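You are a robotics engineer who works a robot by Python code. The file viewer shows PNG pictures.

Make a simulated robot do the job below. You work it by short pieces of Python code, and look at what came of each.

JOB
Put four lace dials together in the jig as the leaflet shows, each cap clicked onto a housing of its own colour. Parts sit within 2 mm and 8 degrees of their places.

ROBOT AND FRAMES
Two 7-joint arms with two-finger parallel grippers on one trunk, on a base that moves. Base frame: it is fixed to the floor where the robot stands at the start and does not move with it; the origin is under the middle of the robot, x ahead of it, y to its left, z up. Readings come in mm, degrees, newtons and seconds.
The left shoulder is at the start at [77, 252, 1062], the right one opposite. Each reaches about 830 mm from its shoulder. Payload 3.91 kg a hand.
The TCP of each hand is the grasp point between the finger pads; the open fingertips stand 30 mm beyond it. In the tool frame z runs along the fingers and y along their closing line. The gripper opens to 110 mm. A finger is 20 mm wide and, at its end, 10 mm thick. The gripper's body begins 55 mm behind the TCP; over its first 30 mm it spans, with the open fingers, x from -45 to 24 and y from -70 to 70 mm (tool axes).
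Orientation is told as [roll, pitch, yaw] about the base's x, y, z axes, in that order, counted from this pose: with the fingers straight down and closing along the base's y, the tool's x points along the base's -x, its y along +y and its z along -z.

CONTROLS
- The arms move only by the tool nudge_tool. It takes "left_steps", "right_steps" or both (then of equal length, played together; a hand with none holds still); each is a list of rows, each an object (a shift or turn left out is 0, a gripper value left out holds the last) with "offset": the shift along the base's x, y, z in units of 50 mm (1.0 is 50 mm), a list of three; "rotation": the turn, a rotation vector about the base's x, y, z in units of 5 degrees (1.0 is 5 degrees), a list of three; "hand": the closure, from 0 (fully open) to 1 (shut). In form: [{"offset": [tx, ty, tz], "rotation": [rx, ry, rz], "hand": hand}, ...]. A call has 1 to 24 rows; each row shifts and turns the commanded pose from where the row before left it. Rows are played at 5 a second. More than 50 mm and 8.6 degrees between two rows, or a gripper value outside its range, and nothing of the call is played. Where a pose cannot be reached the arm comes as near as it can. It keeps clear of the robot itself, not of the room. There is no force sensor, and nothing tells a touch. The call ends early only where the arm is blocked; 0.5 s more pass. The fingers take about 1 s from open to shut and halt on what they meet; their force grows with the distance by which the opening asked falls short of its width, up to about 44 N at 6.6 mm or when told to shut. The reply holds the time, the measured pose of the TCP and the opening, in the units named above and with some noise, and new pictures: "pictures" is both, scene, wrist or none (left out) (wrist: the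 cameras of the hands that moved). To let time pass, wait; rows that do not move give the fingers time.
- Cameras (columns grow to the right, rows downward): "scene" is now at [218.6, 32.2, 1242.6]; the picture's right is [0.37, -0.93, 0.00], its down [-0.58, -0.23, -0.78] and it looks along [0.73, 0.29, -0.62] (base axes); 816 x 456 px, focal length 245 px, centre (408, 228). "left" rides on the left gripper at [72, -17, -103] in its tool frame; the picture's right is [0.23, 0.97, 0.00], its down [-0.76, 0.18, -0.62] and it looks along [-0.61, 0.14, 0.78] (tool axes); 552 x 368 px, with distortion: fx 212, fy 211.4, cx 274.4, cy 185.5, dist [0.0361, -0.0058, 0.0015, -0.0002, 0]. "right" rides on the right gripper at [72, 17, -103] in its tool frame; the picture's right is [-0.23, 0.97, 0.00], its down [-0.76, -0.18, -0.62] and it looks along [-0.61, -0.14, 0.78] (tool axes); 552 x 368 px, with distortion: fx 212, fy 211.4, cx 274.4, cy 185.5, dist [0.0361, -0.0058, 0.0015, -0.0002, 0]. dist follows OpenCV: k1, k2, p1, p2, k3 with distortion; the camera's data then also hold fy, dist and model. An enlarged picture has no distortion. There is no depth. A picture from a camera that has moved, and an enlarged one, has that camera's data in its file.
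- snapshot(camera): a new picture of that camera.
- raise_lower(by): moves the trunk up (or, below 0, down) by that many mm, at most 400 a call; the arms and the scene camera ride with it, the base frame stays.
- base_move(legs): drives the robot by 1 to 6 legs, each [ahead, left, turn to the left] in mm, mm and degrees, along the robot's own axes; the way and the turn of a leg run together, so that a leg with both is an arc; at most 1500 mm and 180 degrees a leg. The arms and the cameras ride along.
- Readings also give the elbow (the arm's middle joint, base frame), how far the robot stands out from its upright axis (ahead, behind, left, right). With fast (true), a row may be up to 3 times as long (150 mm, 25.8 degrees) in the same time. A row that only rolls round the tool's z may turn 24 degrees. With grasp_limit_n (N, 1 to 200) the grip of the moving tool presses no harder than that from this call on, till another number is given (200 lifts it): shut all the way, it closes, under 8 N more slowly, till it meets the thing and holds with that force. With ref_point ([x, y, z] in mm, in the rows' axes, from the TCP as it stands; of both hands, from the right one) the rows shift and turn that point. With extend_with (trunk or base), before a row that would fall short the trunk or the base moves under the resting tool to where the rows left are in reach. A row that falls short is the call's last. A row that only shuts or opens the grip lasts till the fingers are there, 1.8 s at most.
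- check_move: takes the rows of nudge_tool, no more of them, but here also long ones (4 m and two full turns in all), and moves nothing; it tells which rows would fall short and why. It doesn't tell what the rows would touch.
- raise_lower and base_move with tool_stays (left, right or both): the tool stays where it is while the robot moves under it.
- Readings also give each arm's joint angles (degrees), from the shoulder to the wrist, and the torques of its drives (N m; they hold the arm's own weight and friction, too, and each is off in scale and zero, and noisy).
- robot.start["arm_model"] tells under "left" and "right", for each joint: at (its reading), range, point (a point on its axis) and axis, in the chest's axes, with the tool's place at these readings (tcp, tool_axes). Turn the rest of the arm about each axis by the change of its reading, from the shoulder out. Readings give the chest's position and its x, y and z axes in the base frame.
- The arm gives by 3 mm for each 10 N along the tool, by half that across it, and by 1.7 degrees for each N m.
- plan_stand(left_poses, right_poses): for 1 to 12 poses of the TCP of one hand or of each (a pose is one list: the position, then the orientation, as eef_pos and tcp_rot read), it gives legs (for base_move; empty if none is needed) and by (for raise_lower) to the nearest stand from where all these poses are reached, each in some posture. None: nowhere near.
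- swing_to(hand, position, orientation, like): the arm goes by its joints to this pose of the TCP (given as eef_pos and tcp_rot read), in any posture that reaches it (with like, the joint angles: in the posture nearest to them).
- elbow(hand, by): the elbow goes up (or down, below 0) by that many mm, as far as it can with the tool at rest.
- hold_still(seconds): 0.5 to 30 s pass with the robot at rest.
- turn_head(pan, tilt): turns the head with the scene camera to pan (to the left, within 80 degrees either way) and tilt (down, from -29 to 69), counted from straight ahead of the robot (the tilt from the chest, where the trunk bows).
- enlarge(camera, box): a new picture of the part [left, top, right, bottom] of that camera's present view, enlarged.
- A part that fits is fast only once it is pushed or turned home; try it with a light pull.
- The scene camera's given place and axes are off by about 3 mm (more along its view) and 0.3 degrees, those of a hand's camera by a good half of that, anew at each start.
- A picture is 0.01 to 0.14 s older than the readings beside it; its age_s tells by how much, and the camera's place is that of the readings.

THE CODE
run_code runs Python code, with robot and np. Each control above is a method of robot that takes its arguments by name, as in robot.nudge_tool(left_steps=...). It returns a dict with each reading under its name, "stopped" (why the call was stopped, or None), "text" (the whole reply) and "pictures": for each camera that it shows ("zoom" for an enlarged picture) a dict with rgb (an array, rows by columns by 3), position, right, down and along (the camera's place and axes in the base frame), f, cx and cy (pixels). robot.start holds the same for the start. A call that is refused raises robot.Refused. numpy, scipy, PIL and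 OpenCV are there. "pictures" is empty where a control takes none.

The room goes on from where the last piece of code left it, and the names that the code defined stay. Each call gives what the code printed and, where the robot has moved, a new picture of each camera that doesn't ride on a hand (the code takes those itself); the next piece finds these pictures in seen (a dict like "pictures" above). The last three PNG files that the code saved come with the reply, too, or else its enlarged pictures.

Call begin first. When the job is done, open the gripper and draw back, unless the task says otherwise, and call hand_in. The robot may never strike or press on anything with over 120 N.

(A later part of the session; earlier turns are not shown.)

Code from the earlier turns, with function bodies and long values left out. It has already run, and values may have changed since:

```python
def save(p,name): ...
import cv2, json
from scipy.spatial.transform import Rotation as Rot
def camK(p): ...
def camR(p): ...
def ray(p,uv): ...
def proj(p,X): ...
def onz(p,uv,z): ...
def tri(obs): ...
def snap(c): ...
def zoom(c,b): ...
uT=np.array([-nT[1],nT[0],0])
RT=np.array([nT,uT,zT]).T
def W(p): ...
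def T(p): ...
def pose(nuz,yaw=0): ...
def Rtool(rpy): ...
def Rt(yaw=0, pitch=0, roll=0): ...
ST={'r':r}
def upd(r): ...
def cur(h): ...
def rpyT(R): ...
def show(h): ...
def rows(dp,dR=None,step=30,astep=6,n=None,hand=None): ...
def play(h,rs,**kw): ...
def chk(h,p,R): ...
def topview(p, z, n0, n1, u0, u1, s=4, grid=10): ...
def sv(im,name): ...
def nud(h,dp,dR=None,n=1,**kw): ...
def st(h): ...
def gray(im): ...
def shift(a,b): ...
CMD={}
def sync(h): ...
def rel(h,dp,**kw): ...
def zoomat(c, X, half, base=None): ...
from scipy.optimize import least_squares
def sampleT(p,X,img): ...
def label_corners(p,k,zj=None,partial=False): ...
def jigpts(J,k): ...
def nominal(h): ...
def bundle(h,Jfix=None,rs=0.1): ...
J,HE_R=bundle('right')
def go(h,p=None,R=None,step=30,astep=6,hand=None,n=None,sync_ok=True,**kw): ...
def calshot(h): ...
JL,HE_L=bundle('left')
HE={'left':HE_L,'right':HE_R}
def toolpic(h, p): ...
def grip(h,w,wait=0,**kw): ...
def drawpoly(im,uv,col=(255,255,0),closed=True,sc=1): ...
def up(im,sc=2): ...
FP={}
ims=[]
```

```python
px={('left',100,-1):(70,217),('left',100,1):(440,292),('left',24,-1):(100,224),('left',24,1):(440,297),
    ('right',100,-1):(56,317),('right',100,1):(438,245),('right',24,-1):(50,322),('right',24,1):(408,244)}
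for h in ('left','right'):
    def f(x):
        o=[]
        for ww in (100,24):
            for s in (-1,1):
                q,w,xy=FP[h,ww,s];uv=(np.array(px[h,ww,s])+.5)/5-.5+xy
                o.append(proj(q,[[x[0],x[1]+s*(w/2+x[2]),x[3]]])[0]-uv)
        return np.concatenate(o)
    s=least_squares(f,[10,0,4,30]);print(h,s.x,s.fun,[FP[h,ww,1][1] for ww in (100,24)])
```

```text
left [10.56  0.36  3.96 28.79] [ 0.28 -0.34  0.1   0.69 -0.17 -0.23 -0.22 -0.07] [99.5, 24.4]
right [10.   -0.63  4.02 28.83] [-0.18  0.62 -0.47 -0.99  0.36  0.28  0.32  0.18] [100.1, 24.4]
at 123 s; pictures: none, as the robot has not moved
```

```python
HE['left']['t']=HE['left']['t']+[-0.3,-0.36,0];HE['right']['t']=HE['right']['t']+[0,0.63,0]
J=np.array([477.,-188.,819.3,-0.54,64,40,13]);ZJ=J[2]
BIAS={'right':np.array([0.05,-1.2,0.3]),'left':np.array([0.1,1.1,-0.6])}  # reading - true
def setpose(h,p,pw,Rtl):
    q=dict(p);q['position']=pw+Rtl@HE[h]['t'];q['right'],q['down'],q['along']=(Rtl@HE[h]['R']).T;return q
def label_corners(p,k):
    zj=ZJ;X=jigpts(J,k);nc,uc=X.mean(0)[:2]
    s=5;n0,n1,u0,u1=nc-12,nc+12,uc-27,uc+27
    im=topview(p,zj,n0,n1,u0,u1,s=s,grid=0).astype(np.float32)
    col=(im[...,2]-im[...,0]) if k<2 else (im[...,0]-im[...,1])
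    if np.percentile(col,92)<20: return None
    m=(col>0.4*np.percentile(col,92)).astype(np.uint8)
    nl,lab,stt,cen=cv2.connectedComponentsWithStats(cv2.morphologyEx(m,cv2.MORPH_CLOSE,np.ones((3,3),np.uint8)))
    if nl<2: return None
    i=1+np.argmax(stt[1:,4]);x,y,w,h,a=stt[i]
    if not(38<w/s<43 and 11.5<h/s<15.5): return None
    bp=cv2.boxPoints(cv2.minAreaRect(np.argwhere(lab==i)[:,::-1].astype(np.float32)))
    c=np.c_[n1-bp[:,1]/s,u1-bp[:,0]/s];cc=c.mean(0)
    c=c[[np.argmax((c-cc)@np.array(d)) for d in [(3,1),(3,-1),(-3,-1),(-3,1)]]]
    g=np.asarray(p['rgb']).astype(np.float32)@np.array([.299,.587,.114],np.float32)
    lines=[]
    for j in range(4):
        a,b=c[j],c[(j+1)%4];t=(b-a)/np.linalg.norm(b-a);nn=np.array([t[1],-t[0]])
        if nn@(a-cc)<0: nn=-nn
        ts=np.linspace(.08,.92,40);ds=np.arange(-0.9,0.91,0.05)
        Q=a+ts[:,None,None]*(b-a)+ds[None,:,None]*nn
        v=sampleT(p,np.concatenate([Q,np.full(Q.shape[:2]+(1,),zj)],-1),g)
        pts=[]
        for q,gg in zip(Q,-np.gradient(v,axis=1)):
            if np.isnan(gg).any() or gg.max()<1.5: continue
            wt=np.clip(gg-0.4*gg.max(),0,None);pts.append((q*wt[:,None]).sum(0)/wt.sum())
        if len(pts)<25: return None
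        l=cv2.fitLine(np.array(pts,np.float32),cv2.DIST_HUBER,0.05,0.001,0.001).ravel().astype(float)
        if np.percentile(abs((np.array(pts)-l[2:])@np.array([l[1],-l[0]])),80)>0.2: return None
        lines.append(l)
    out=[]
    for j in range(4):
        l1,l2=lines[j-1],lines[j]
        t=np.linalg.solve(np.c_[l1[:2],-l2[:2]],l2[2:]-l1[2:]);out.append(np.r_[l1[2:]+t[0]*l1[:2],zj])
    out=np.array(out);K,d=camK(p)
    return cv2.undistortPoints(proj(p,out@RT.T)[:,None,:],K,d)[:,0],out
class V: pass
def loc(h,labels=True,wait=True,maxl=3):
    if wait: upd(robot.hold_still(seconds=0.5))
    b=snap(h);H=HE[h]
    Rtl=camR(b)@H['Rn'].T;U,_,Vv=np.linalg.svd(Rtl);Rtl=U@Vv
    pw=0.5*(W(cur(h)[0])+b['position']-Rtl@H['tn'])-W(BIAS[h])
    v=V();v.h=h;v.read=T(pw);v.nl=0;v.rms=None
    if labels:
        q=setpose(h,b,pw,Rtl);ob={}
        for k in sorted(range(4),key=lambda k:np.linalg.norm(W(jigpts(J,k).mean(0))-q['position'])):
            X=jigpts(J,k);uv=proj(q,X@RT.T);Xc=(W(X.mean(0))-q['position'])@camR(q)
            if Xc[2]>40 and (uv[:,0]>3).all() and (uv[:,0]<549).all() and (uv[:,1]>3).all() and (uv[:,1]<230).all() and len(ob)<maxl:
                o=label_corners(setpose(h,zoomat(h,X,8,q),pw,Rtl),k)
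                if o is not None: ob[k]=o[0]
        if ob:
            def f(d):
                R2=Rot.from_rotvec(np.radians(d[3:])).as_matrix()@Rtl;C=pw+d[:3]+R2@H['t'];o=[]
                for k,oo in ob.items():
                    Xc=(jigpts(J,k)@RT.T-C)@(R2@H['R']);o.append((Xc[:,:2]/Xc[:,2:]-oo).ravel()*212/0.04)
                return np.concatenate(o+[d[:3]/1.0,d[3:]/0.08])
            s=least_squares(f,np.zeros(6),loss='soft_l1',f_scale=2);d=s.x
            pw=pw+d[:3];Rtl=Rot.from_rotvec(np.radians(d[3:])).as_matrix()@Rtl;v.nl=len(ob);v.rms=s.fun[:-6].std()*0.04
    v.pw=pw;v.R=Rtl;v.p=T(pw);v.base=setpose(h,b,pw,Rtl);v.RTl=RT.T@Rtl
    return v
def vz(v,X,r=20):
    # zoom of view v around table point X with radius r mm
    X=np.array(X,float);d=(W(X)-v.base['position'])@camR(v.base)
    uv=proj(v.base,W(X))[0];hp=max(30.7,212*r/d[2]*np.linalg.norm(d)/d[2])
    x0=np.clip(uv[0]-1.5*hp,0,552-3*hp);y0=np.clip(uv[1]-hp,0,368-2*hp)
    return setpose(v.h,zoom(v.h,[x0,y0,x0+3*hp,y0+2*hp]),v.pw,v.R)
def pv(v): print(v.h,'true',v.p,'rpy',rpyT(v.R),'read',v.read,'cmd',CMD[v.h][0],'nl',v.nl,v.rms)
def pocket(k):
    return jigpts(J,k).mean(0)+np.array([np.cos(np.radians(J[3])),np.sin(np.radians(J[3])),0])*35
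go('left',[540,-156,880],Rt(0))
v=loc('left');pv(v);PK={}
z=vz(v,pocket(1),30);PK['a']=z
sv(topview(z,ZJ,480,545,-185,-130,s=14,grid=5),'a.png');save(z,'b.png')
```

```text
left true [ 539.61 -158.94  882.24] rpy [ 0.11  0.32 -0.2 ] read [ 539.18 -159.56  882.11] cmd [ 540. -156.  880.] nl 2 0.006612700912162155
at 124 s; pictures: scene, a.png, b.png
```

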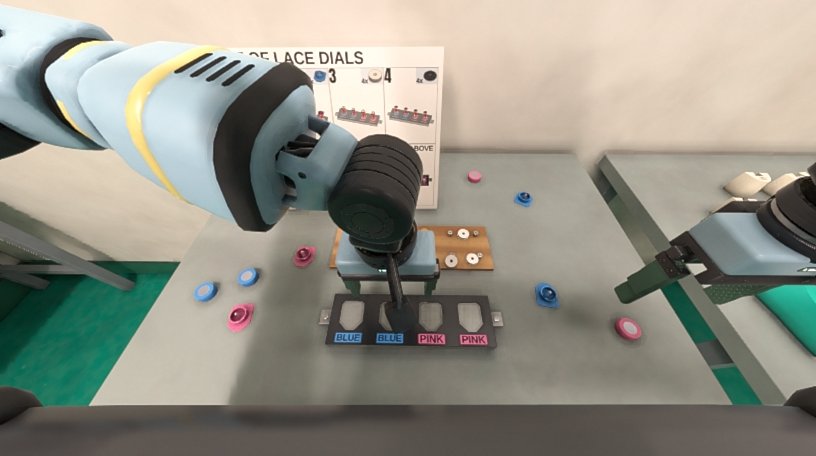

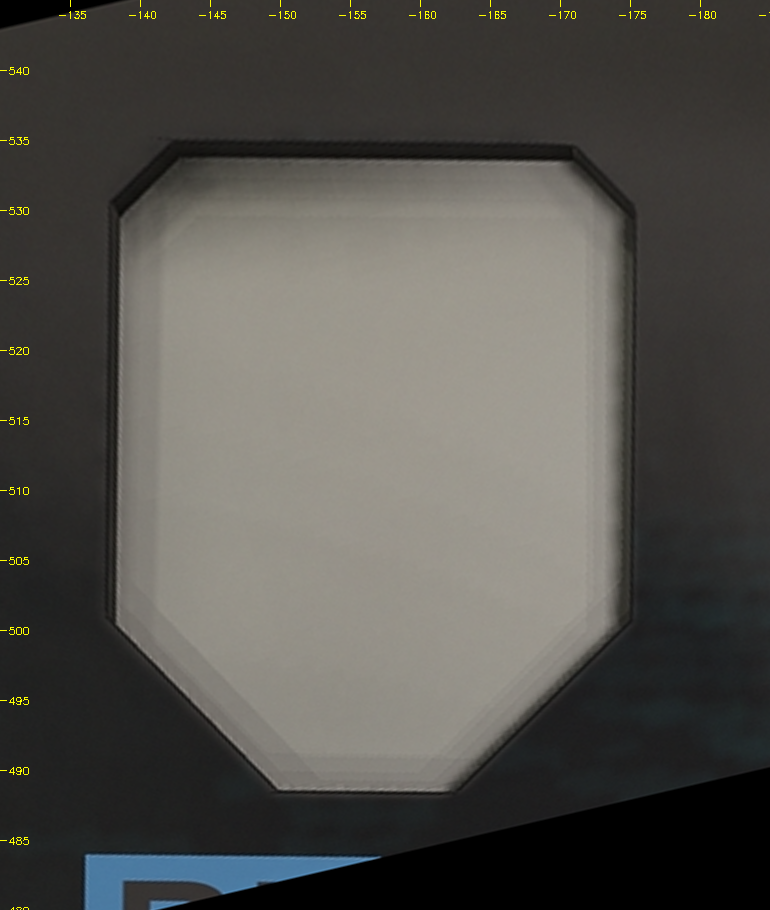

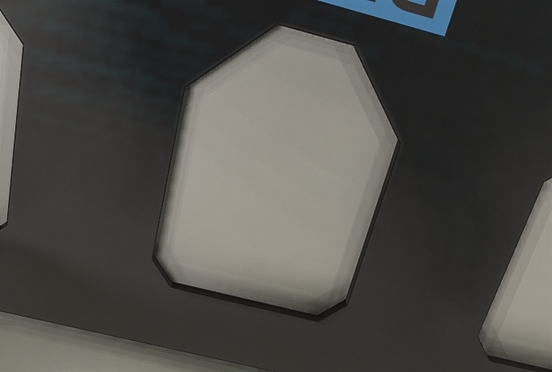

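```python
print(np.round(pocket(1),2))
grip('left',110)
go('left',[540,-156,900]);
VH=[]
for p,y in [([540,99,885],0),([495,99,885],0),([511,99,885],-70)]:
    go('left',p,Rt(y));v=loc('left');pv(v);z=vz(v,[508,92,810],32);VH.append((v,z))
sv(np.vstack([np.hstack([topview(z,803,470,550,55,135,s=5,grid=10),topview(z,813,470,550,55,135,s=5,grid=10)]) for v,z in VH]),'a.png')
sv(np.vstack([z['rgb'] for v,z in VH]),'b.png')
```

```text
[ 512.3  -156.33  819.3 ]
left true [537.21  96.31 884.84] rpy [ 0.01  0.42 -0.2 ] read [537.21  96.31 884.84] cmd [540.  99. 885.] nl 0 None
go: off by [ 7.55 -2.47  0.8 ] 0.17 None ['left hand out of reach, approached as far as the arm can: row 2 (row 2: joint 4 at its end (1 is at the shoulder); short by 9.0 mm and 0.0 degrees)']
left true [502.89  95.79 886.43] rpy [ 0.1   0.29 -0.14] read [502.89  95.79 886.43] cmd [502.55  96.53 885.8 ] nl 0 None
left true [513.25 100.81 884.36] rpy [ -0.17   0.33 -70.01] read [513.25 100.81 884.36] cmd [511.  99. 885.] nl 0 None
at 133 s; pictures: scene, a.png, b.png
```

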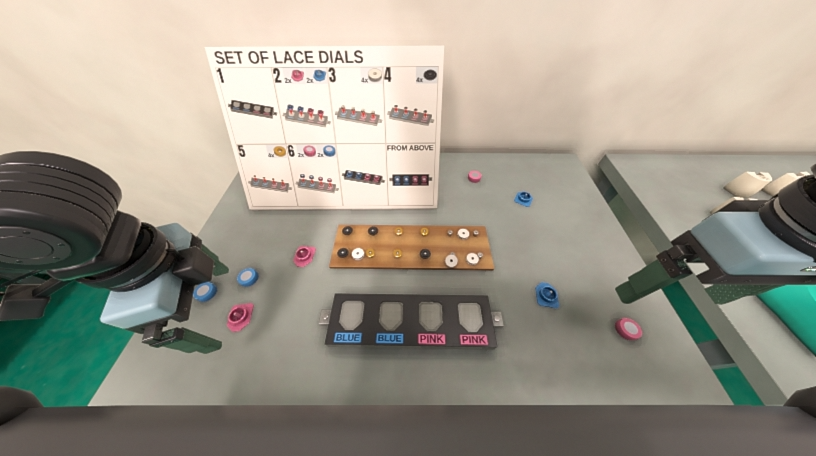

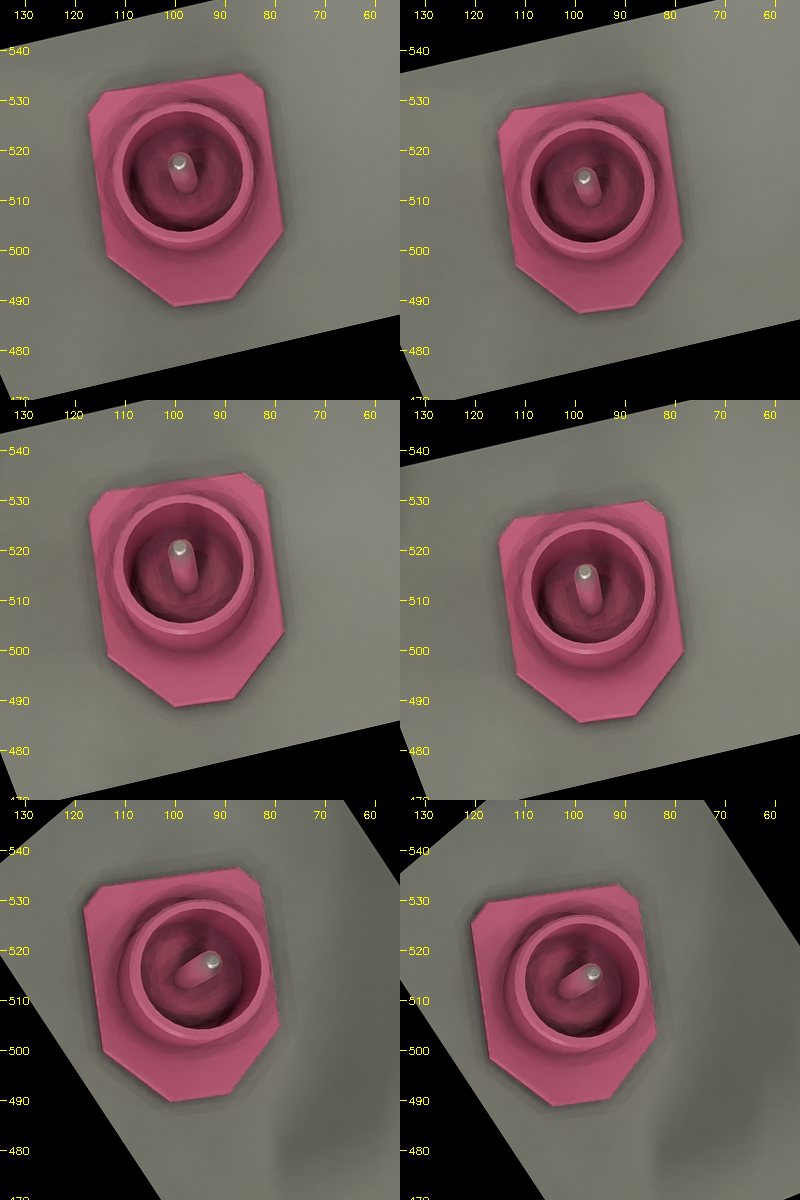

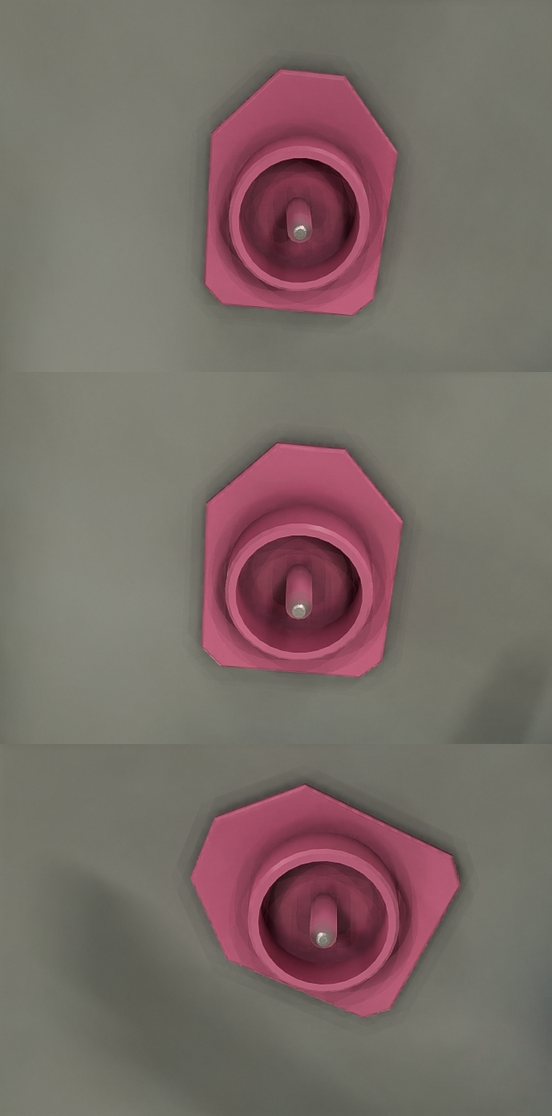

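```python
def edges(p,Pts,Nrm,rng,chan=None,sign=0,thr=1.0,dd=0.05,sm=0.6):
    rgb=cv2.GaussianBlur(np.asarray(p['rgb']).astype(np.float32),(0,0),sm)
    ds=np.arange(-rng,rng+1e-6,dd);Q=Pts[:,None,:]+ds[None,:,None]*Nrm[:,None,:]
    if chan is None:
        G=np.sqrt(sum(np.gradient(sampleT(p,Q,rgb[...,i]),axis=1)**2 for i in range(3)))/dd
    else:
        G=np.gradient(sampleT(p,Q,rgb@np.array(chan,np.float32)),axis=1)/dd
        G=G*sign if sign else abs(G)
    off=np.full(len(Pts),np.nan);stg=np.zeros(len(Pts))
    for i,g in enumerate(G):
        if np.isnan(g).any(): continue
        j=np.argmax(g)
        if g[j]<thr*20 or j==0 or j==len(g)-1: continue
        a=j;b=j
        while a>0 and g[a-1]>0.5*g[j]: a-=1
        while b<len(g)-1 and g[b+1]>0.5*g[j]: b+=1
        w=g[a:b+1]-0.5*g[j];off[i]=(ds[a:b+1]*w).sum()/w.sum();stg[i]=g[j]
    return off,stg
def circ(p,c,r,rngs=(1.5,0.7,0.4),fixr=False,arcs=None,N=90,**kw):
    c=np.array(c,float);th=np.linspace(0,2*np.pi,N,endpoint=False)
    if arcs is not None:
        dg=np.degrees(th);th=th[np.any([((dg-a)%360)<=(b-a) for a,b in arcs],0)]
    Nn=np.c_[np.cos(th),np.sin(th),0*th]
    for rng in rngs:
        off,stg=edges(p,c+r*Nn,Nn,rng,**kw);ok=~np.isnan(off)
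        if ok.sum()<8: return None
        Q=(c+(r+off[ok,None])*Nn[ok])[:,:2]
        f=lambda x: np.linalg.norm(Q-x[:2],axis=1)-(r if fixr else x[2])
        s=least_squares(f,np.r_[c[:2],r],loss='cauchy',f_scale=0.12*max(1,rng));c[:2]=s.x[:2]
        if not fixr: r=s.x[2]
    inl=abs(s.fun)<0.2
    o=V();o.c=c;o.r=r;o.n=int(inl.sum());o.N=len(th);o.rms=float(np.sqrt(np.mean(s.fun[inl]**2))) if inl.any() else 9;o.p=p;o.Q=Q[inl]
    return o
def pc(o): return None if o is None else 'c %s r %.2f n %d/%d rms %.3f'%(o.c,o.r,o.n,o.N,o.rms)
def tric(os):
    X,e=tri([(o.p,proj(o.p,W(o.c))[0]) for o in os]);X=T(X)
    rs=[o.r*(o.p['position'][2]-X[2])/(o.p['position'][2]-o.c[2]) for o in os]
    return X,np.array(rs),e
def rot2(a): a=np.radians(a);return np.array([[np.cos(a),-np.sin(a)],[np.sin(a),np.cos(a)]])
def polyfit(p,shape,c,yaw,rngs=(2,1,0.5),scale=False,use=None,**kw):
    c=np.array(c,float);sc=1.;shape=np.array(shape,float)
    pts=[];nr=[];eid=[]
    for j in range(len(shape)):
        if use is not None and j not in use: continue
        a,b=shape[j],shape[(j+1)%len(shape)];l=np.linalg.norm(b-a);t=(b-a)/l;nn=np.array([t[1],-t[0]])
        if nn@a<0: nn=-nn
        for s_ in np.arange(1,l-0.9,0.7): pts.append(a+s_*t);nr.append(nn);eid.append(j)
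    pts=np.array(pts);nr=np.array(nr);eid=np.array(eid)
    for rng in rngs:
        Pw=np.c_[c[:2]+sc*pts@rot2(yaw).T,np.full(len(pts),c[2])];Nw=np.c_[nr@rot2(yaw).T,np.zeros(len(pts))]
        off,stg=edges(p,Pw,Nw,rng,**kw);ok=~np.isnan(off);Q=(Pw+off[:,None]*Nw)[ok,:2]
        f=lambda x: (((Q-x[:2])@rot2(x[2])-(x[3] if scale else 1)*pts[ok])*nr[ok]).sum(1)
        s=least_squares(f,np.r_[c[:2],yaw,sc],loss='cauchy',f_scale=0.15*max(1,rng));c[:2]=s.x[:2];yaw=s.x[2];sc=s.x[3] if scale else 1.
    o=V();o.c=c;o.yaw=yaw;o.sc=sc;o.p=p;inl=abs(s.fun)<0.25;o.n=int(inl.sum());o.N=len(pts);o.rms=float(s.fun[inl].std());o.r=sc
    o.eres=np.array([np.median(s.fun[eid[ok]==j]) if (eid[ok]==j).any() else np.nan for j in range(len(shape))])
    return o
def hshape(hw=17.5,b=17.5,f=27.5,c1=4,c2=11.5): return [(b,hw-c1),(b,-hw+c1),(b-c1,-hw),(-f+c2,-hw),(-f,-hw+c2),(-f,hw-c2),(-f+c2,hw),(b-c1,hw)]
HS=hshape(17.6,20,25.2,3.6,11.6)
os=[];oi=[];of=[]
for (v,z),c in zip(VH,[(512.7,97.5),(512.6,97.2),(513.5,99)]):
    o=circ(z,[*c,813],11.3,chan=[.3,.6,.1],sign=1);oi.append(o);print(pc(o))
    f=polyfit(z,HS,[514,97,803],7,chan=[1,-1,0],sign=-1,scale=True);of.append(f);print(f.c,f.yaw,f.sc,f.n,f.N,f.rms,f.eres)
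print(tric(oi),tric(of))
```

```text
c [513.    97.61 813.  ] r 11.42 n 90/90 rms 0.024
[514.14  97.76 803.  ] 7.811217505385697 0.9903260672306332 105 187 0.024259966030469007 [-0.03 -0.    0.34 -0.04 -0.04 -0.    0.38 -0.01]
c [512.83  97.46 813.  ] r 11.42 n 90/90 rms 0.024
[514.09  97.81 803.  ] 8.210104606912163 0.9931904244738183 138 187 0.10943846283767893 [-0.05  0.06  0.46 -0.   -0.03 -0.11  0.17 -0.18]
c [514.    98.64 813.  ] r 11.44 n 90/90 rms 0.025
[515.04  98.26 803.  ] 7.7119472070366974 0.9969271417454199 110 187 0.07457596751361098 [-0.02 -0.23  0.05 -0.4  -0.32  0.05   nan  0.17]
(array([514.15,  97.76, 810.34]), array([11.59, 11.59, 11.61]), [0.4, 0.07, 0.46]) (array([514.89,  97.88, 801.54]), array([1., 1., 1.]), [0.34, 0.15, 0.48])
at 133 s; pictures: none, as the robot has not moved
```

```python
HS=hshape(18,20,25.2,4,12)
def pocket(k): return jigpts(J,k).mean(0)+np.array([np.cos(np.radians(J[3])),np.sin(np.radians(J[3])),0])*37
def nudge(h,dp,dR=None,n=1,**kw):
    dp=np.array(dp,float)
    r=play(h,rows(dp,dR,n=n),**kw);CMD[h][0]=CMD[h][0]+dp
    if dR is not None: CMD[h][1]=dR@CMD[h][1]
    return r
def servo(h,p,R=None,tol=0.2,ztol=0.3,it=8,verbose=True,gain=1.0):
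    p=np.array(p,float)
    for i in range(it+1):
        v=loc(h);e=p-v.p
        dR=None
        if R is not None:
            dR=R@v.R.T
            if np.degrees(Rot.from_matrix(dR).magnitude())<0.35: dR=None
        if verbose: print('  servo',i,e,rpyT(v.R),v.nl)
        if (np.linalg.norm(e[:2])<tol and abs(e[2])<ztol and dR is None) or i==it: break
        nudge(h,e*gain,dR,n=max(1,int(np.ceil(np.linalg.norm(e)/10))))
    return v
go('left',[520,-188,890],Rt(0));grip('left',3)
go('left',[520,-188,856],Rt(0));v=servo('left',[520,-188,853],Rt(0))
for i in range(7):
    nudge('left',[0,0,-0.8]);v=loc('left');print(v.p,rpyT(v.R),CMD['left'][0],v.nl,ST['r']['left_joint torques'])
nudge('left',[0,0,10]);pv(loc('left'))
```

```text
go: off by [ 0.5  3.1 -2.5] 0.42 None []
  servo 0 [-0.49 -1.86 -0.47] [-0.05  0.42  0.03] 3
  servo 1 [ 0.85  0.23 -0.51] [-0.04 -0.14  0.02] 3
  servo 2 [-0.82  0.21  0.48] [-0.03 -0.06  0.03] 3
  servo 3 [ 0.23  0.22 -0.54] [-0.05 -0.1   0.01] 3
  servo 4 [ 0.21  0.21 -0.51] [-0.05 -0.1   0.02] 3
  servo 5 [-0.77 -0.83  0.45] [-0.06 -0.18  0.03] 3
  servo 6 [0.18 0.23 0.51] [-0.04 -0.09  0.03] 3
  servo 7 [ 0.25  0.2  -0.55] [-0.04 -0.16  0.03] 3
  servo 8 [0.14 0.22 0.57] [-0.04 -0.06  0.02] 3
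[ 519.79 -188.24  851.45] [-0.03 -0.09  0.02] [ 520.12 -186.31  851.56] 3 [14.64, 2.58, 6.81, -1.15, -0.35, -0.07, -0.06]
[ 520.74 -188.22  851.46] [-0.04 -0.11  0.03] [ 520.12 -186.31  850.76] 3 [14.56, 3.24, 6.27, -0.79, -0.34, -0.07, -0.11]
[ 520.77 -188.21  851.48] [-0.04 -0.11  0.03] [ 520.12 -186.31  849.96] 3 [14.53, 2.64, 6.56, -0.99, -0.35, -0.02, -0.08]
[ 520.77 -188.23  849.43] [-0.05 -0.13  0.02] [ 520.12 -186.31  849.16] 3 [14.65, 2.75, 6.32, -0.82, -0.35, -0.08, -0.06]
[ 520.78 -188.22  849.48] [-0.05 -0.12  0.02] [ 520.12 -186.31  848.36] 3 [14.47, 2.89, 6.63, -0.84, -0.34, -0.08, -0.07]
[ 520.85 -187.89  849.33] [-0.13 -0.13  0.03] [ 520.12 -186.31  847.56] 3 [13.73, 3.21, 5.41, -0.21, -0.14, -0.43, -0.08]
[ 520.88 -188.03  849.32] [-0.07 -0.09  0.04] [ 520.12 -186.31  846.76] 3 [13.05, 2.02, 4.96, -0.73, -0.29, -0.22, -0.09]
left true [ 520.9  -187.82  858.12] rpy [-0.06 -0.14  0.02] read [ 520.38 -188.82  858.78] cmd [ 520.12 -186.31  856.76] nl 3 0.017845481195315836
at 154 s; pictures: scene, 484_zoom.png, 485_zoom.png, 486_zoom.png
```

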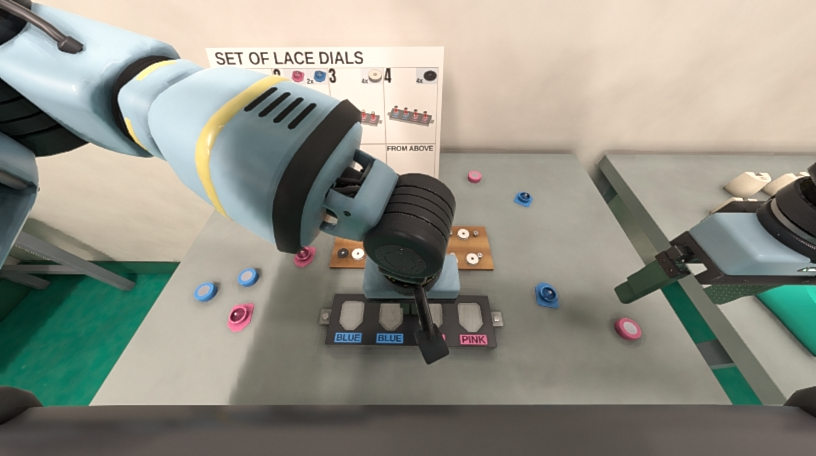

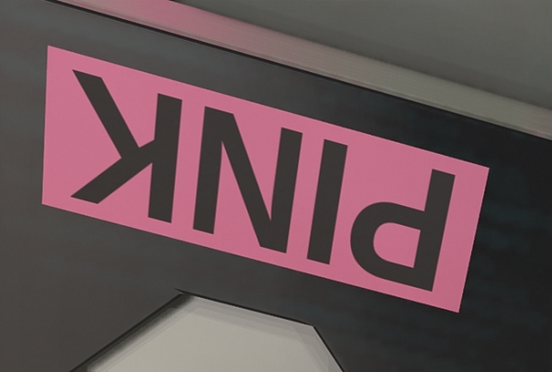

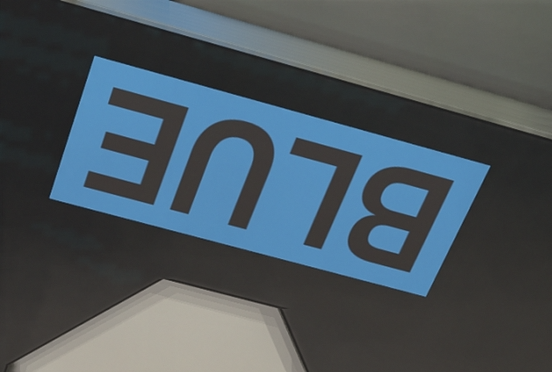

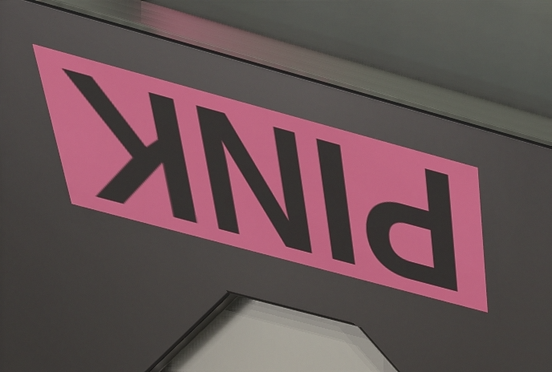

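```python
def tp():
    v=loc('left',maxl=2);return np.r_[v.p,rpyT(v.R),CMD['left'][0],rpyT(CMD['left'][1]),T(ST['r']['chest position'])]
print(tp())
for dp in [(.3,0,0)]*7+[(-.3,0,0)]*5+[(0,.3,0)]*6+[(0,0,.3)]*6:
    nudge('left',dp);print(dp,tp())
for i in range(6):
    nudge('left',(0,0,0),Rot.from_rotvec(np.radians(0.2)*uT).as_matrix());print('pitch',tp())
nudge('left',(0,0,0),Rot.from_rotvec(np.radians(-1.2)*uT).as_matrix());print('pitch',tp())
sv(np.zeros((8,8,3)),'a.png')
```

```text
[ 520.92 -187.83  858.11   -0.07   -0.15    0.02  520.12 -186.31  856.76    0.15   -0.02    0.07  234.39 -188.62 1075.6 ]
(0.3, 0, 0) [ 520.89 -187.83  858.1    -0.08   -0.14    0.02  520.42 -186.31  856.76    0.15   -0.02    0.07  234.39 -188.62 1075.6 ]
(0.3, 0, 0) [ 521.91 -187.84  857.03   -0.08   -0.06    0.    520.72 -186.31  856.76    0.15   -0.02    0.07  234.39 -188.62 1075.6 ]
(0.3, 0, 0) [ 521.93 -187.82  857.06   -0.09   -0.06   -0.    521.02 -186.31  856.76    0.15   -0.02    0.07  234.39 -188.62 1075.6 ]
(0.3, 0, 0) [ 521.92 -187.83  857.06   -0.09   -0.07   -0.    521.32 -186.31  856.76    0.15   -0.02    0.07  234.39 -188.62 1075.6 ]
(0.3, 0, 0) [ 521.91 -187.82  857.06   -0.08   -0.07   -0.    521.62 -186.31  856.76    0.15   -0.02    0.07  234.39 -188.62 1075.6 ]
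(0.3, 0, 0) [ 521.88 -187.85  858.14   -0.02   -0.12    0.03  521.92 -186.31  856.76    0.15   -0.02    0.07  234.39 -188.62 1075.6 ]
(0.3, 0, 0) [ 522.87 -187.83  858.15   -0.03   -0.12    0.02  522.22 -186.31  856.76    0.15   -0.02    0.07  234.39 -188.62 1075.6 ]
(-0.3, 0, 0) [ 522.87 -187.84  858.17   -0.03   -0.13    0.02  521.92 -186.31  856.76    0.15   -0.02    0.07  234.39 -188.62 1075.6 ]
(-0.3, 0, 0) [ 521.81 -187.83  857.15   -0.05   -0.14    0.01  521.62 -186.31  856.76    0.15   -0.02    0.07  234.39 -188.62 1075.6 ]
(-0.3, 0, 0) [ 520.88 -187.85  857.06   -0.07   -0.06    0.02  521.32 -186.31  856.76    0.15   -0.02    0.07  234.39 -188.62 1075.6 ]
(-0.3, 0, 0) [ 520.86 -187.86  857.04   -0.07   -0.06    0.02  521.02 -186.31  856.76    0.15   -0.02    0.07  234.39 -188.62 1075.6 ]
(-0.3, 0, 0) [ 520.88 -187.84  857.04   -0.07   -0.05    0.02  520.72 -186.31  856.76    0.15   -0.02    0.07  234.39 -188.62 1075.6 ]
(0, 0.3, 0) [ 520.88 -187.83  857.04   -0.07   -0.06    0.02  520.72 -186.01  856.76    0.15   -0.02    0.07  234.39 -188.62 1075.6 ]
(0, 0.3, 0) [ 520.83 -186.83  858.19   -0.04   -0.13    0.03  520.72 -185.71  856.76    0.15   -0.02    0.07  234.31 -188.55 1075.6 ]
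(0, 0.3, 0) [ 520.9  -186.84  857.07   -0.07   -0.01    0.02  520.72 -185.41  856.76    0.15   -0.02    0.07  234.39 -188.62 1075.6 ]
(0, 0.3, 0) [ 520.89 -186.85  857.1    -0.06   -0.02    0.01  520.72 -185.11  856.76    0.15   -0.02    0.07  234.39 -188.62 1075.6 ]
(0, 0.3, 0) [ 521.86 -185.79  857.13   -0.07   -0.07    0.03  520.72 -184.81  856.76    0.15   -0.02    0.07  234.39 -188.62 1075.6 ]
(0, 0.3, 0) [ 521.83 -185.83  857.15   -0.07   -0.07    0.02  520.72 -184.51  856.76    0.15   -0.02    0.07  234.39 -188.62 1075.6 ]
(0, 0, 0.3) [ 522.83 -185.83  857.11   -0.05   -0.06    0.05  520.72 -184.51  857.06    0.15   -0.02    0.07  234.39 -188.62 1075.6 ]
(0, 0, 0.3) [ 522.85 -185.82  857.15   -0.05   -0.07    0.04  520.72 -184.51  857.36    0.15   -0.02    0.07  234.39 -188.62 1075.6 ]
(0, 0, 0.3) [ 521.84 -185.81  858.16   -0.04   -0.1     0.02  520.72 -184.51  857.66    0.15   -0.02    0.07  234.39 -188.62 1075.6 ]
(0, 0, 0.3) [ 520.88 -185.8   859.17   -0.04   -0.07    0.02  520.72 -184.51  857.96    0.15   -0.02    0.07  234.39 -188.62 1075.6 ]
(0, 0, 0.3) [ 520.86 -185.81  859.13   -0.04   -0.07    0.02  520.72 -184.51  858.26    0.15   -0.02    0.07  234.39 -188.62 1075.6 ]
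(0, 0, 0.3) [ 520.85 -185.82  859.13   -0.04   -0.07    0.02  520.72 -184.51  858.56    0.15   -0.02    0.07  234.39 -188.62 1075.6 ]
pitch [ 520.86 -185.82  859.13   -0.04   -0.07    0.02  520.72 -184.51  858.56    0.15    0.18    0.07  234.39 -188.62 1075.6 ]
pitch [ 521.11 -185.81  859.15   -0.03    0.38    0.04  520.72 -184.51  858.56    0.15    0.38    0.07  234.39 -188.62 1075.6 ]
pitch [ 521.1  -185.82  859.19   -0.02    0.37    0.03  520.72 -184.51  858.56    0.15    0.58    0.07  234.39 -188.62 1075.6 ]
pitch [ 521.08 -185.83  859.18   -0.03    0.38    0.03  520.72 -184.51  858.56    0.15    0.78    0.07  234.39 -188.62 1075.6 ]
pitch [ 520.3  -186.89  859.14   -0.01    0.89    0.03  520.72 -184.51  858.56    0.15    0.98    0.07  234.39 -188.62 1075.6 ]
pitch [ 520.33 -186.87  859.18   -0.01    0.88    0.03  520.72 -184.51  858.56    0.15    1.18    0.07  234.39 -188.62 1075.6 ]
pitch [ 520.83 -186.83  859.19   -0.04   -0.1     0.02  520.72 -184.51  858.56    0.15   -0.02    0.07  234.39 -188.62 1075.6 ]
at 181 s; pictures: scene, a.png
```

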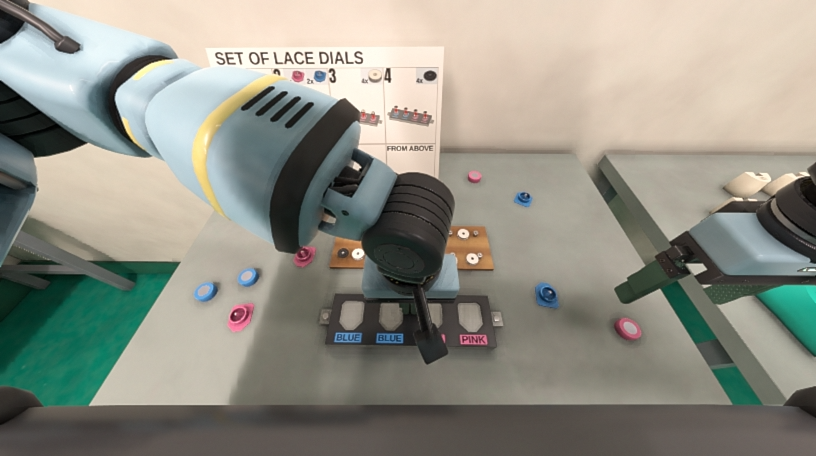

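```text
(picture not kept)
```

```python
RIN=11.6
def relpos(o,rt):
    C=T(o.p['position']);return C+(o.c-C)*rt/o.r
def overlay(z,circs=(),polys=(),sc=2):
    im=up(z['rgb'],sc);th=np.linspace(0,2*np.pi,73)
    for c,r,*col in circs:
        drawpoly(im,proj(z,(np.array(c)+r*np.c_[np.cos(th),np.sin(th),0*th])@RT.T),col[0] if col else (255,255,0),sc=sc)
    for Pp in polys: drawpoly(im,proj(z,np.array(Pp)@RT.T),(0,255,0),sc=sc)
    return im
def hpoly(c,yaw,shape=None):
    s=np.array(HS if shape is None else shape,float);return np.c_[np.array(c[:2])+s@rot2(yaw).T,np.full(len(s),c[2])]
def tips(v): return v.p+v.RTl[:,2]*30
def colchan(col): return [1,-1,0] if col=='pink' else [-1,0,1]
def see_housing(v,c,yaw,col,zr=810.3,rngs=(3,1.5,0.7,0.4)):
    z=vz(v,[c[0],c[1],zr-3],30)
    o=circ(z,[c[0],c[1],zr],RIN,rngs=rngs,chan=[.3,.6,.1],sign=1)
    X=relpos(o,RIN)
    f=polyfit(z,HS,[X[0],X[1],X[2]-8.8],yaw,chan=colchan(col),sign=-1,rngs=(2.5,1.5,0.8,0.5))
    print('rim',pc(o),'X',X,'X-tips',X-tips(v),'| flange',f.c,round(f.yaw,2),f.n,f.N,round(f.rms,3))
    sv(overlay(z,[(X,RIN)],[hpoly(f.c,f.yaw)]),'a.png')
    return X,f.yaw,z
go('left',[520,-188,890],Rt(0));grip('left',42)
go('left',[514,97.7,890],Rt(7.8));go('left',[514,97.7,860])
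v=loc('left');pv(v);X,yw,z=see_housing(v,[514.2,97.8],7.8,'pink')
```

```text
left true [512.6   95.88 861.52] rpy [-0.09  0.02  7.78] read [512.6   95.88 861.52] cmd [514.   97.7 860. ] nl 0 None
rim c [514.71  98.28 810.3 ] r 11.65 n 90/90 rms 0.020 X [514.39  98.16 810.98] X-tips [  1.8    2.33 -20.54] | flange [515.07  98.18 802.18] 7.75 187 187 0.024
at 186 s; pictures: scene, a.png
```

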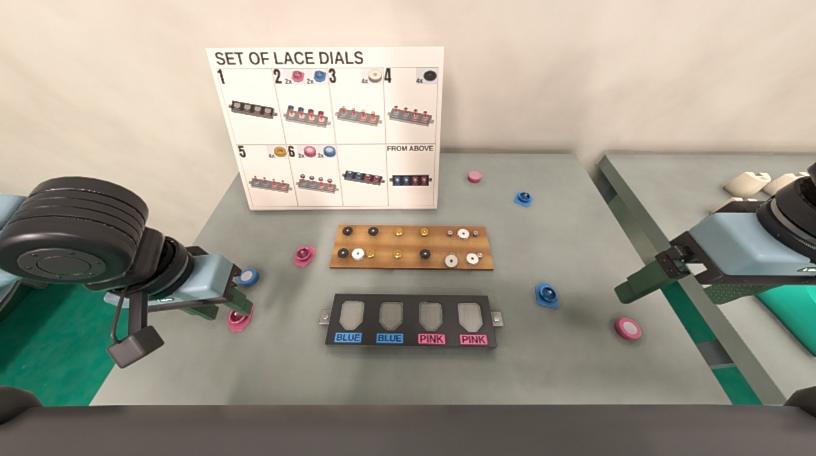

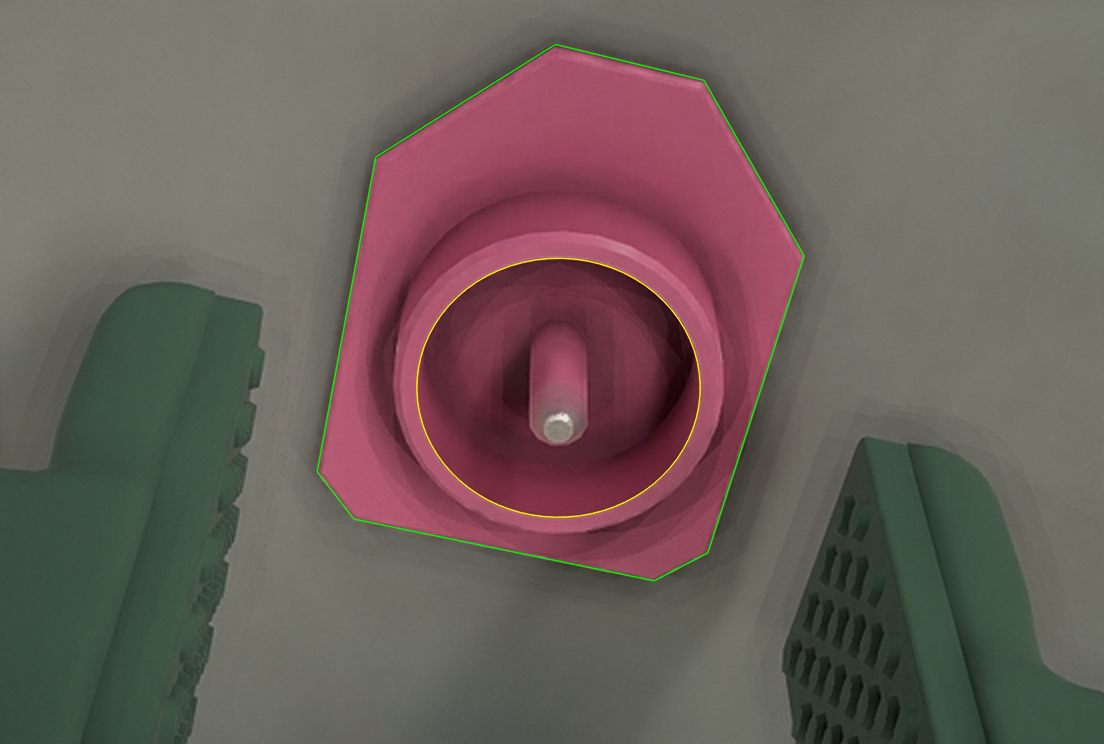

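```python
def fix(h,e,step=8,**kw):
    e=np.array(e,float);return nudge(h,e,n=max(1,int(np.ceil(np.linalg.norm(e)/step))),**kw)
e=X-tips(v)+[0,0,-5.5]
fix('left',[e[0],e[1],0]);fix('left',[0,0,e[2]+2])
for i in range(3):
    v=loc('left');X,yw,z=see_housing(v,X,yw,'pink');e=X-tips(v)+[0,0,-5.5]
    if abs(e[:2]).max()<0.7 and abs(e[2])<0.7: break
    fix('left',e)
pv(v)
```

```text
rim c [515.07  97.97 810.3 ] r 11.56 n 90/90 rms 0.025 X [515.35  98.07 809.79] X-tips [-1.1   0.47  3.73] | flange [516.02  98.09 800.99] 7.78 187 187 0.04
rim c [514.5   97.27 810.3 ] r 11.58 n 90/90 rms 0.022 X [514.64  97.32 810.04] X-tips [-1.04 -0.57  5.64] | flange [515.28  97.33 801.24] 7.69 187 187 0.036
rim c [514.8   97.37 810.3 ] r 11.61 n 90/90 rms 0.020 X [514.76  97.35 810.39] X-tips [ 0.59 -0.02  5.67] | flange [515.4   97.34 801.59] 7.69 187 187 0.042
left true [514.13  97.43 834.72] rpy [-0.14 -0.06  7.74] read [514.13  97.43 834.72] cmd [513.66  99.93 834.32] nl 0 None
at 191 s; pictures: scene, a.png
```

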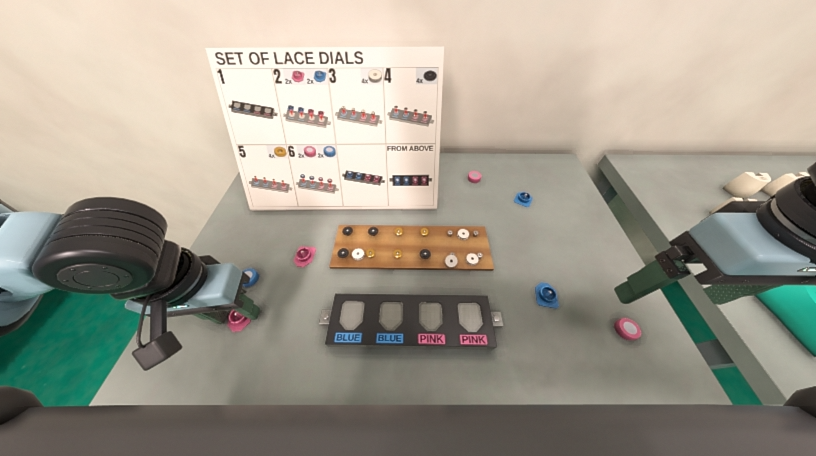

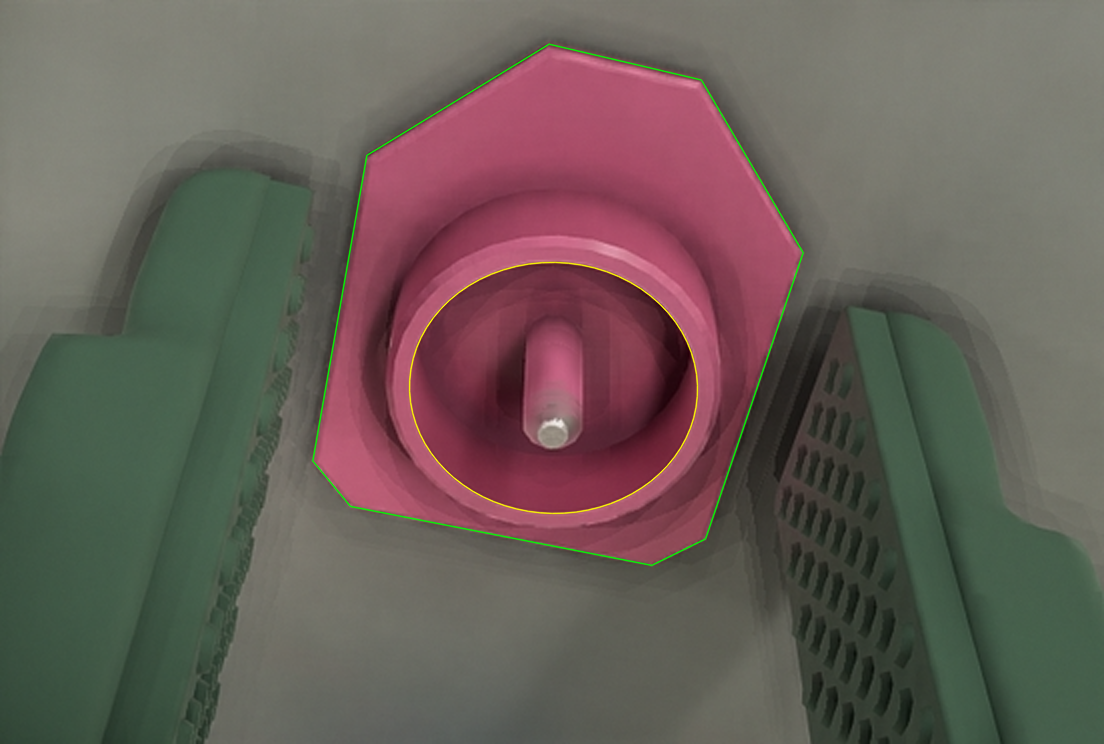

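```python
w=grip('left',0,wait=2,grasp_limit_n=20);print(w)
v=loc('left');X,yw,z=see_housing(v,X,yw,'pink')
fix('left',[0,0,12]);fix('left',[0,0,33],step=15)
v=loc('left');X,yw,z=see_housing(v,tips(v)+[.6,0,0],yw,'pink',zr=tips(v)[2]+5.7);pv(v);show('left')
```

```text
26.0
rim c [514.78  97.59 810.3 ] r 11.60 n 71/90 rms 0.029 X [514.76  97.58 810.33] X-tips [0.57 0.18 5.61] | flange [515.4   97.59 801.53] 7.71 112 187 0.048
rim c [513.9   96.21 857.16] r 11.58 n 72/90 rms 0.033 X [514.02  96.25 856.93] X-tips [0.65 0.19 5.48] | flange [514.64  96.24 848.13] 7.82 110 187 0.056
left true [513.39  96.11 881.46] rpy [-0.1   0.05  7.89] read [513.39  96.11 881.46] cmd [513.66  99.93 879.32] nl 0 None
left pos [513.49  97.43 881.4 ] rpy [0.  0.  7.8] w 26.0 q [148.8, 70.7, -116.6, 142.1, 94.1, -82.4, 76.4] stop None
at 196 s; pictures: scene, a.png
```

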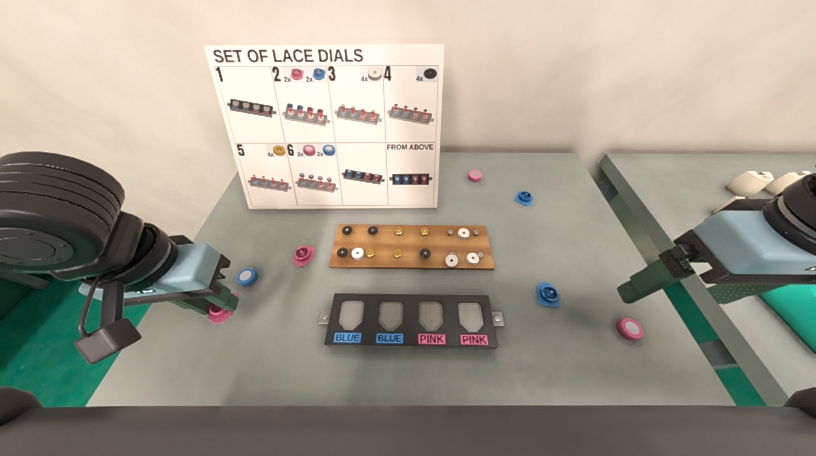

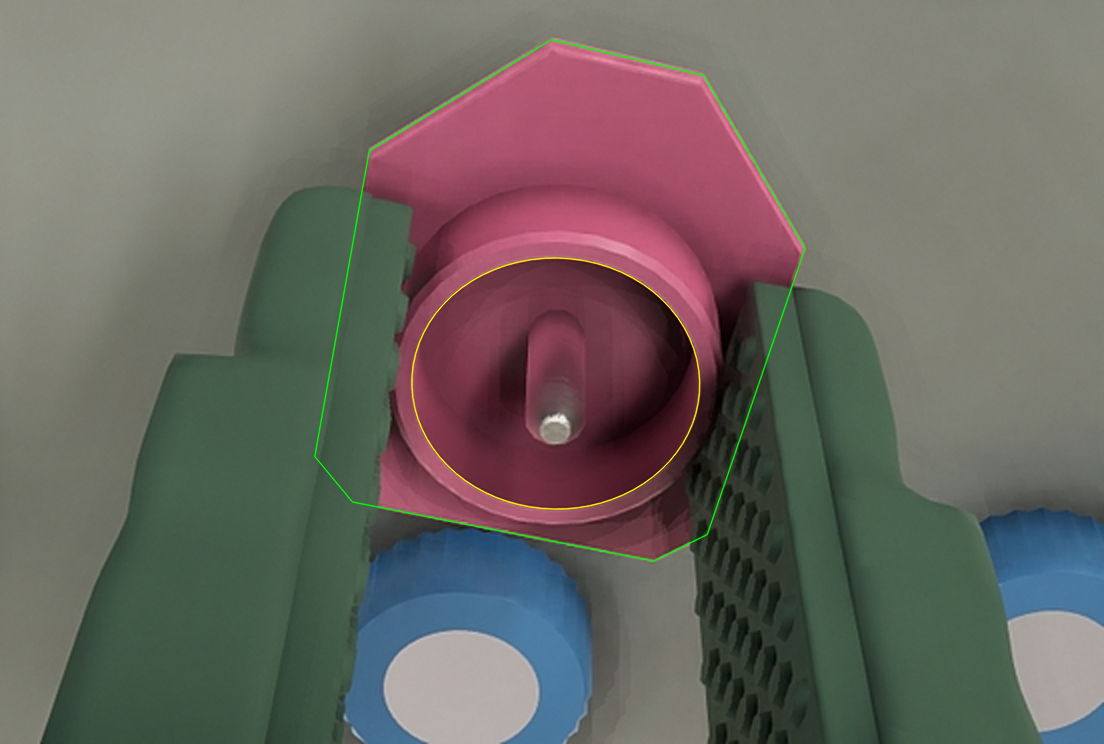

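```python
PS=hshape(18.85,20.7,25.9,4.4,12.4)
def inhand(v,X,yw,fl):
    # offsets in tool frame
    return dict(rim=v.RTl.T@(X-v.p),yaw=yw-rpyT(v.R)[2])
def see_held_housing(h,col,IH,k=None):
    v=loc(h);X0=v.p+v.RTl@IH['rim'];y0=rpyT(v.R)[2]+IH['yaw']
    z=vz(v,X0+[0,0,-5],32)
    o=circ(z,X0,RIN,rngs=(1.2,0.7,0.4),chan=[.3,.6,.1],sign=1);X=relpos(o,RIN)
    f=polyfit(z,HS,[X[0]+.6,X[1],X[2]-8.8],y0,chan=colchan(col),sign=-1,rngs=(1.2,0.8,0.5),use=[0,3,4,5])
    polys=[hpoly(f.c,f.yaw)]+([hpoly(pocket(k),J[3],PS)] if k is not None else [])
    sv(overlay(z,[(X,RIN)],polys),'a.png')
    print('rim',X,'n',o.n,'inhand',v.RTl.T@(X-v.p),'flange',f.c,round(f.yaw,2),f.n,'tcp',v.p,rpyT(v.R),v.nl)
    return v,X,f
def align_housing(h,col,IH,k,zrim,it=6,tol=0.45):
    for i in range(it):
        v,X,f=see_held_housing(h,col,IH,k)
        e=np.r_[pocket(k)[:2]-f.c[:2],zrim-X[2]];dy=J[3]-f.yaw
        print('   err',e,round(dy,2))
        if abs(e[:2]).max()<tol+0.05*i and abs(e[2])<1.1 and abs(dy)<0.5: break
        if i<it-1: nudge(h,e,Rot.from_euler('z',dy,degrees=True).as_matrix() if abs(dy)>0.35 else None)
    return v,X,f
IH=inhand(v,X,yw,None);print(IH)
k=3;pk=pocket(k)
CMD['left'][0]=v.p.copy()
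go('left',[514,60,890],Rt(J[3]));go('left',[pk[0]-1.2,pk[1],890]);go('left',[pk[0]-1.2,pk[1],864],step=15)
v,X,f=align_housing('left','pink',IH,k,ZJ+10.8+3)
```

```text
{'rim': array([-0.67,  0.09, 24.52]), 'yaw': np.float64(-0.06948726875325928)}
rim [ 511.78 -284.    838.58] n 68 inhand [-0.62  0.1  24.41] flange [ 512.39 -284.19  829.78] -0.75 95 tcp [ 511.12 -284.11  862.99] [ 0.03 -0.09 -0.69] 3
   err [ 0.7  -0.16 -5.48] 0.21
rim [ 513.38 -283.95  833.01] n 68 inhand [-0.58  0.08 24.33] flange [ 514.06 -284.14  824.21] -0.77 95 tcp [ 512.73 -284.04  857.34] [ 0.04 -0.16 -0.67] 3
   err [-0.97 -0.2   0.09] 0.23
rim [ 512.41 -283.93  833.08] n 68 inhand [-0.62  0.1  24.4 ] flange [ 513.08 -284.12  824.28] -0.79 95 tcp [ 511.74 -284.02  857.47] [-0.   -0.13 -0.69] 3
   err [ 0.02 -0.22  0.02] 0.25
at 203 s; pictures: scene, a.png
```

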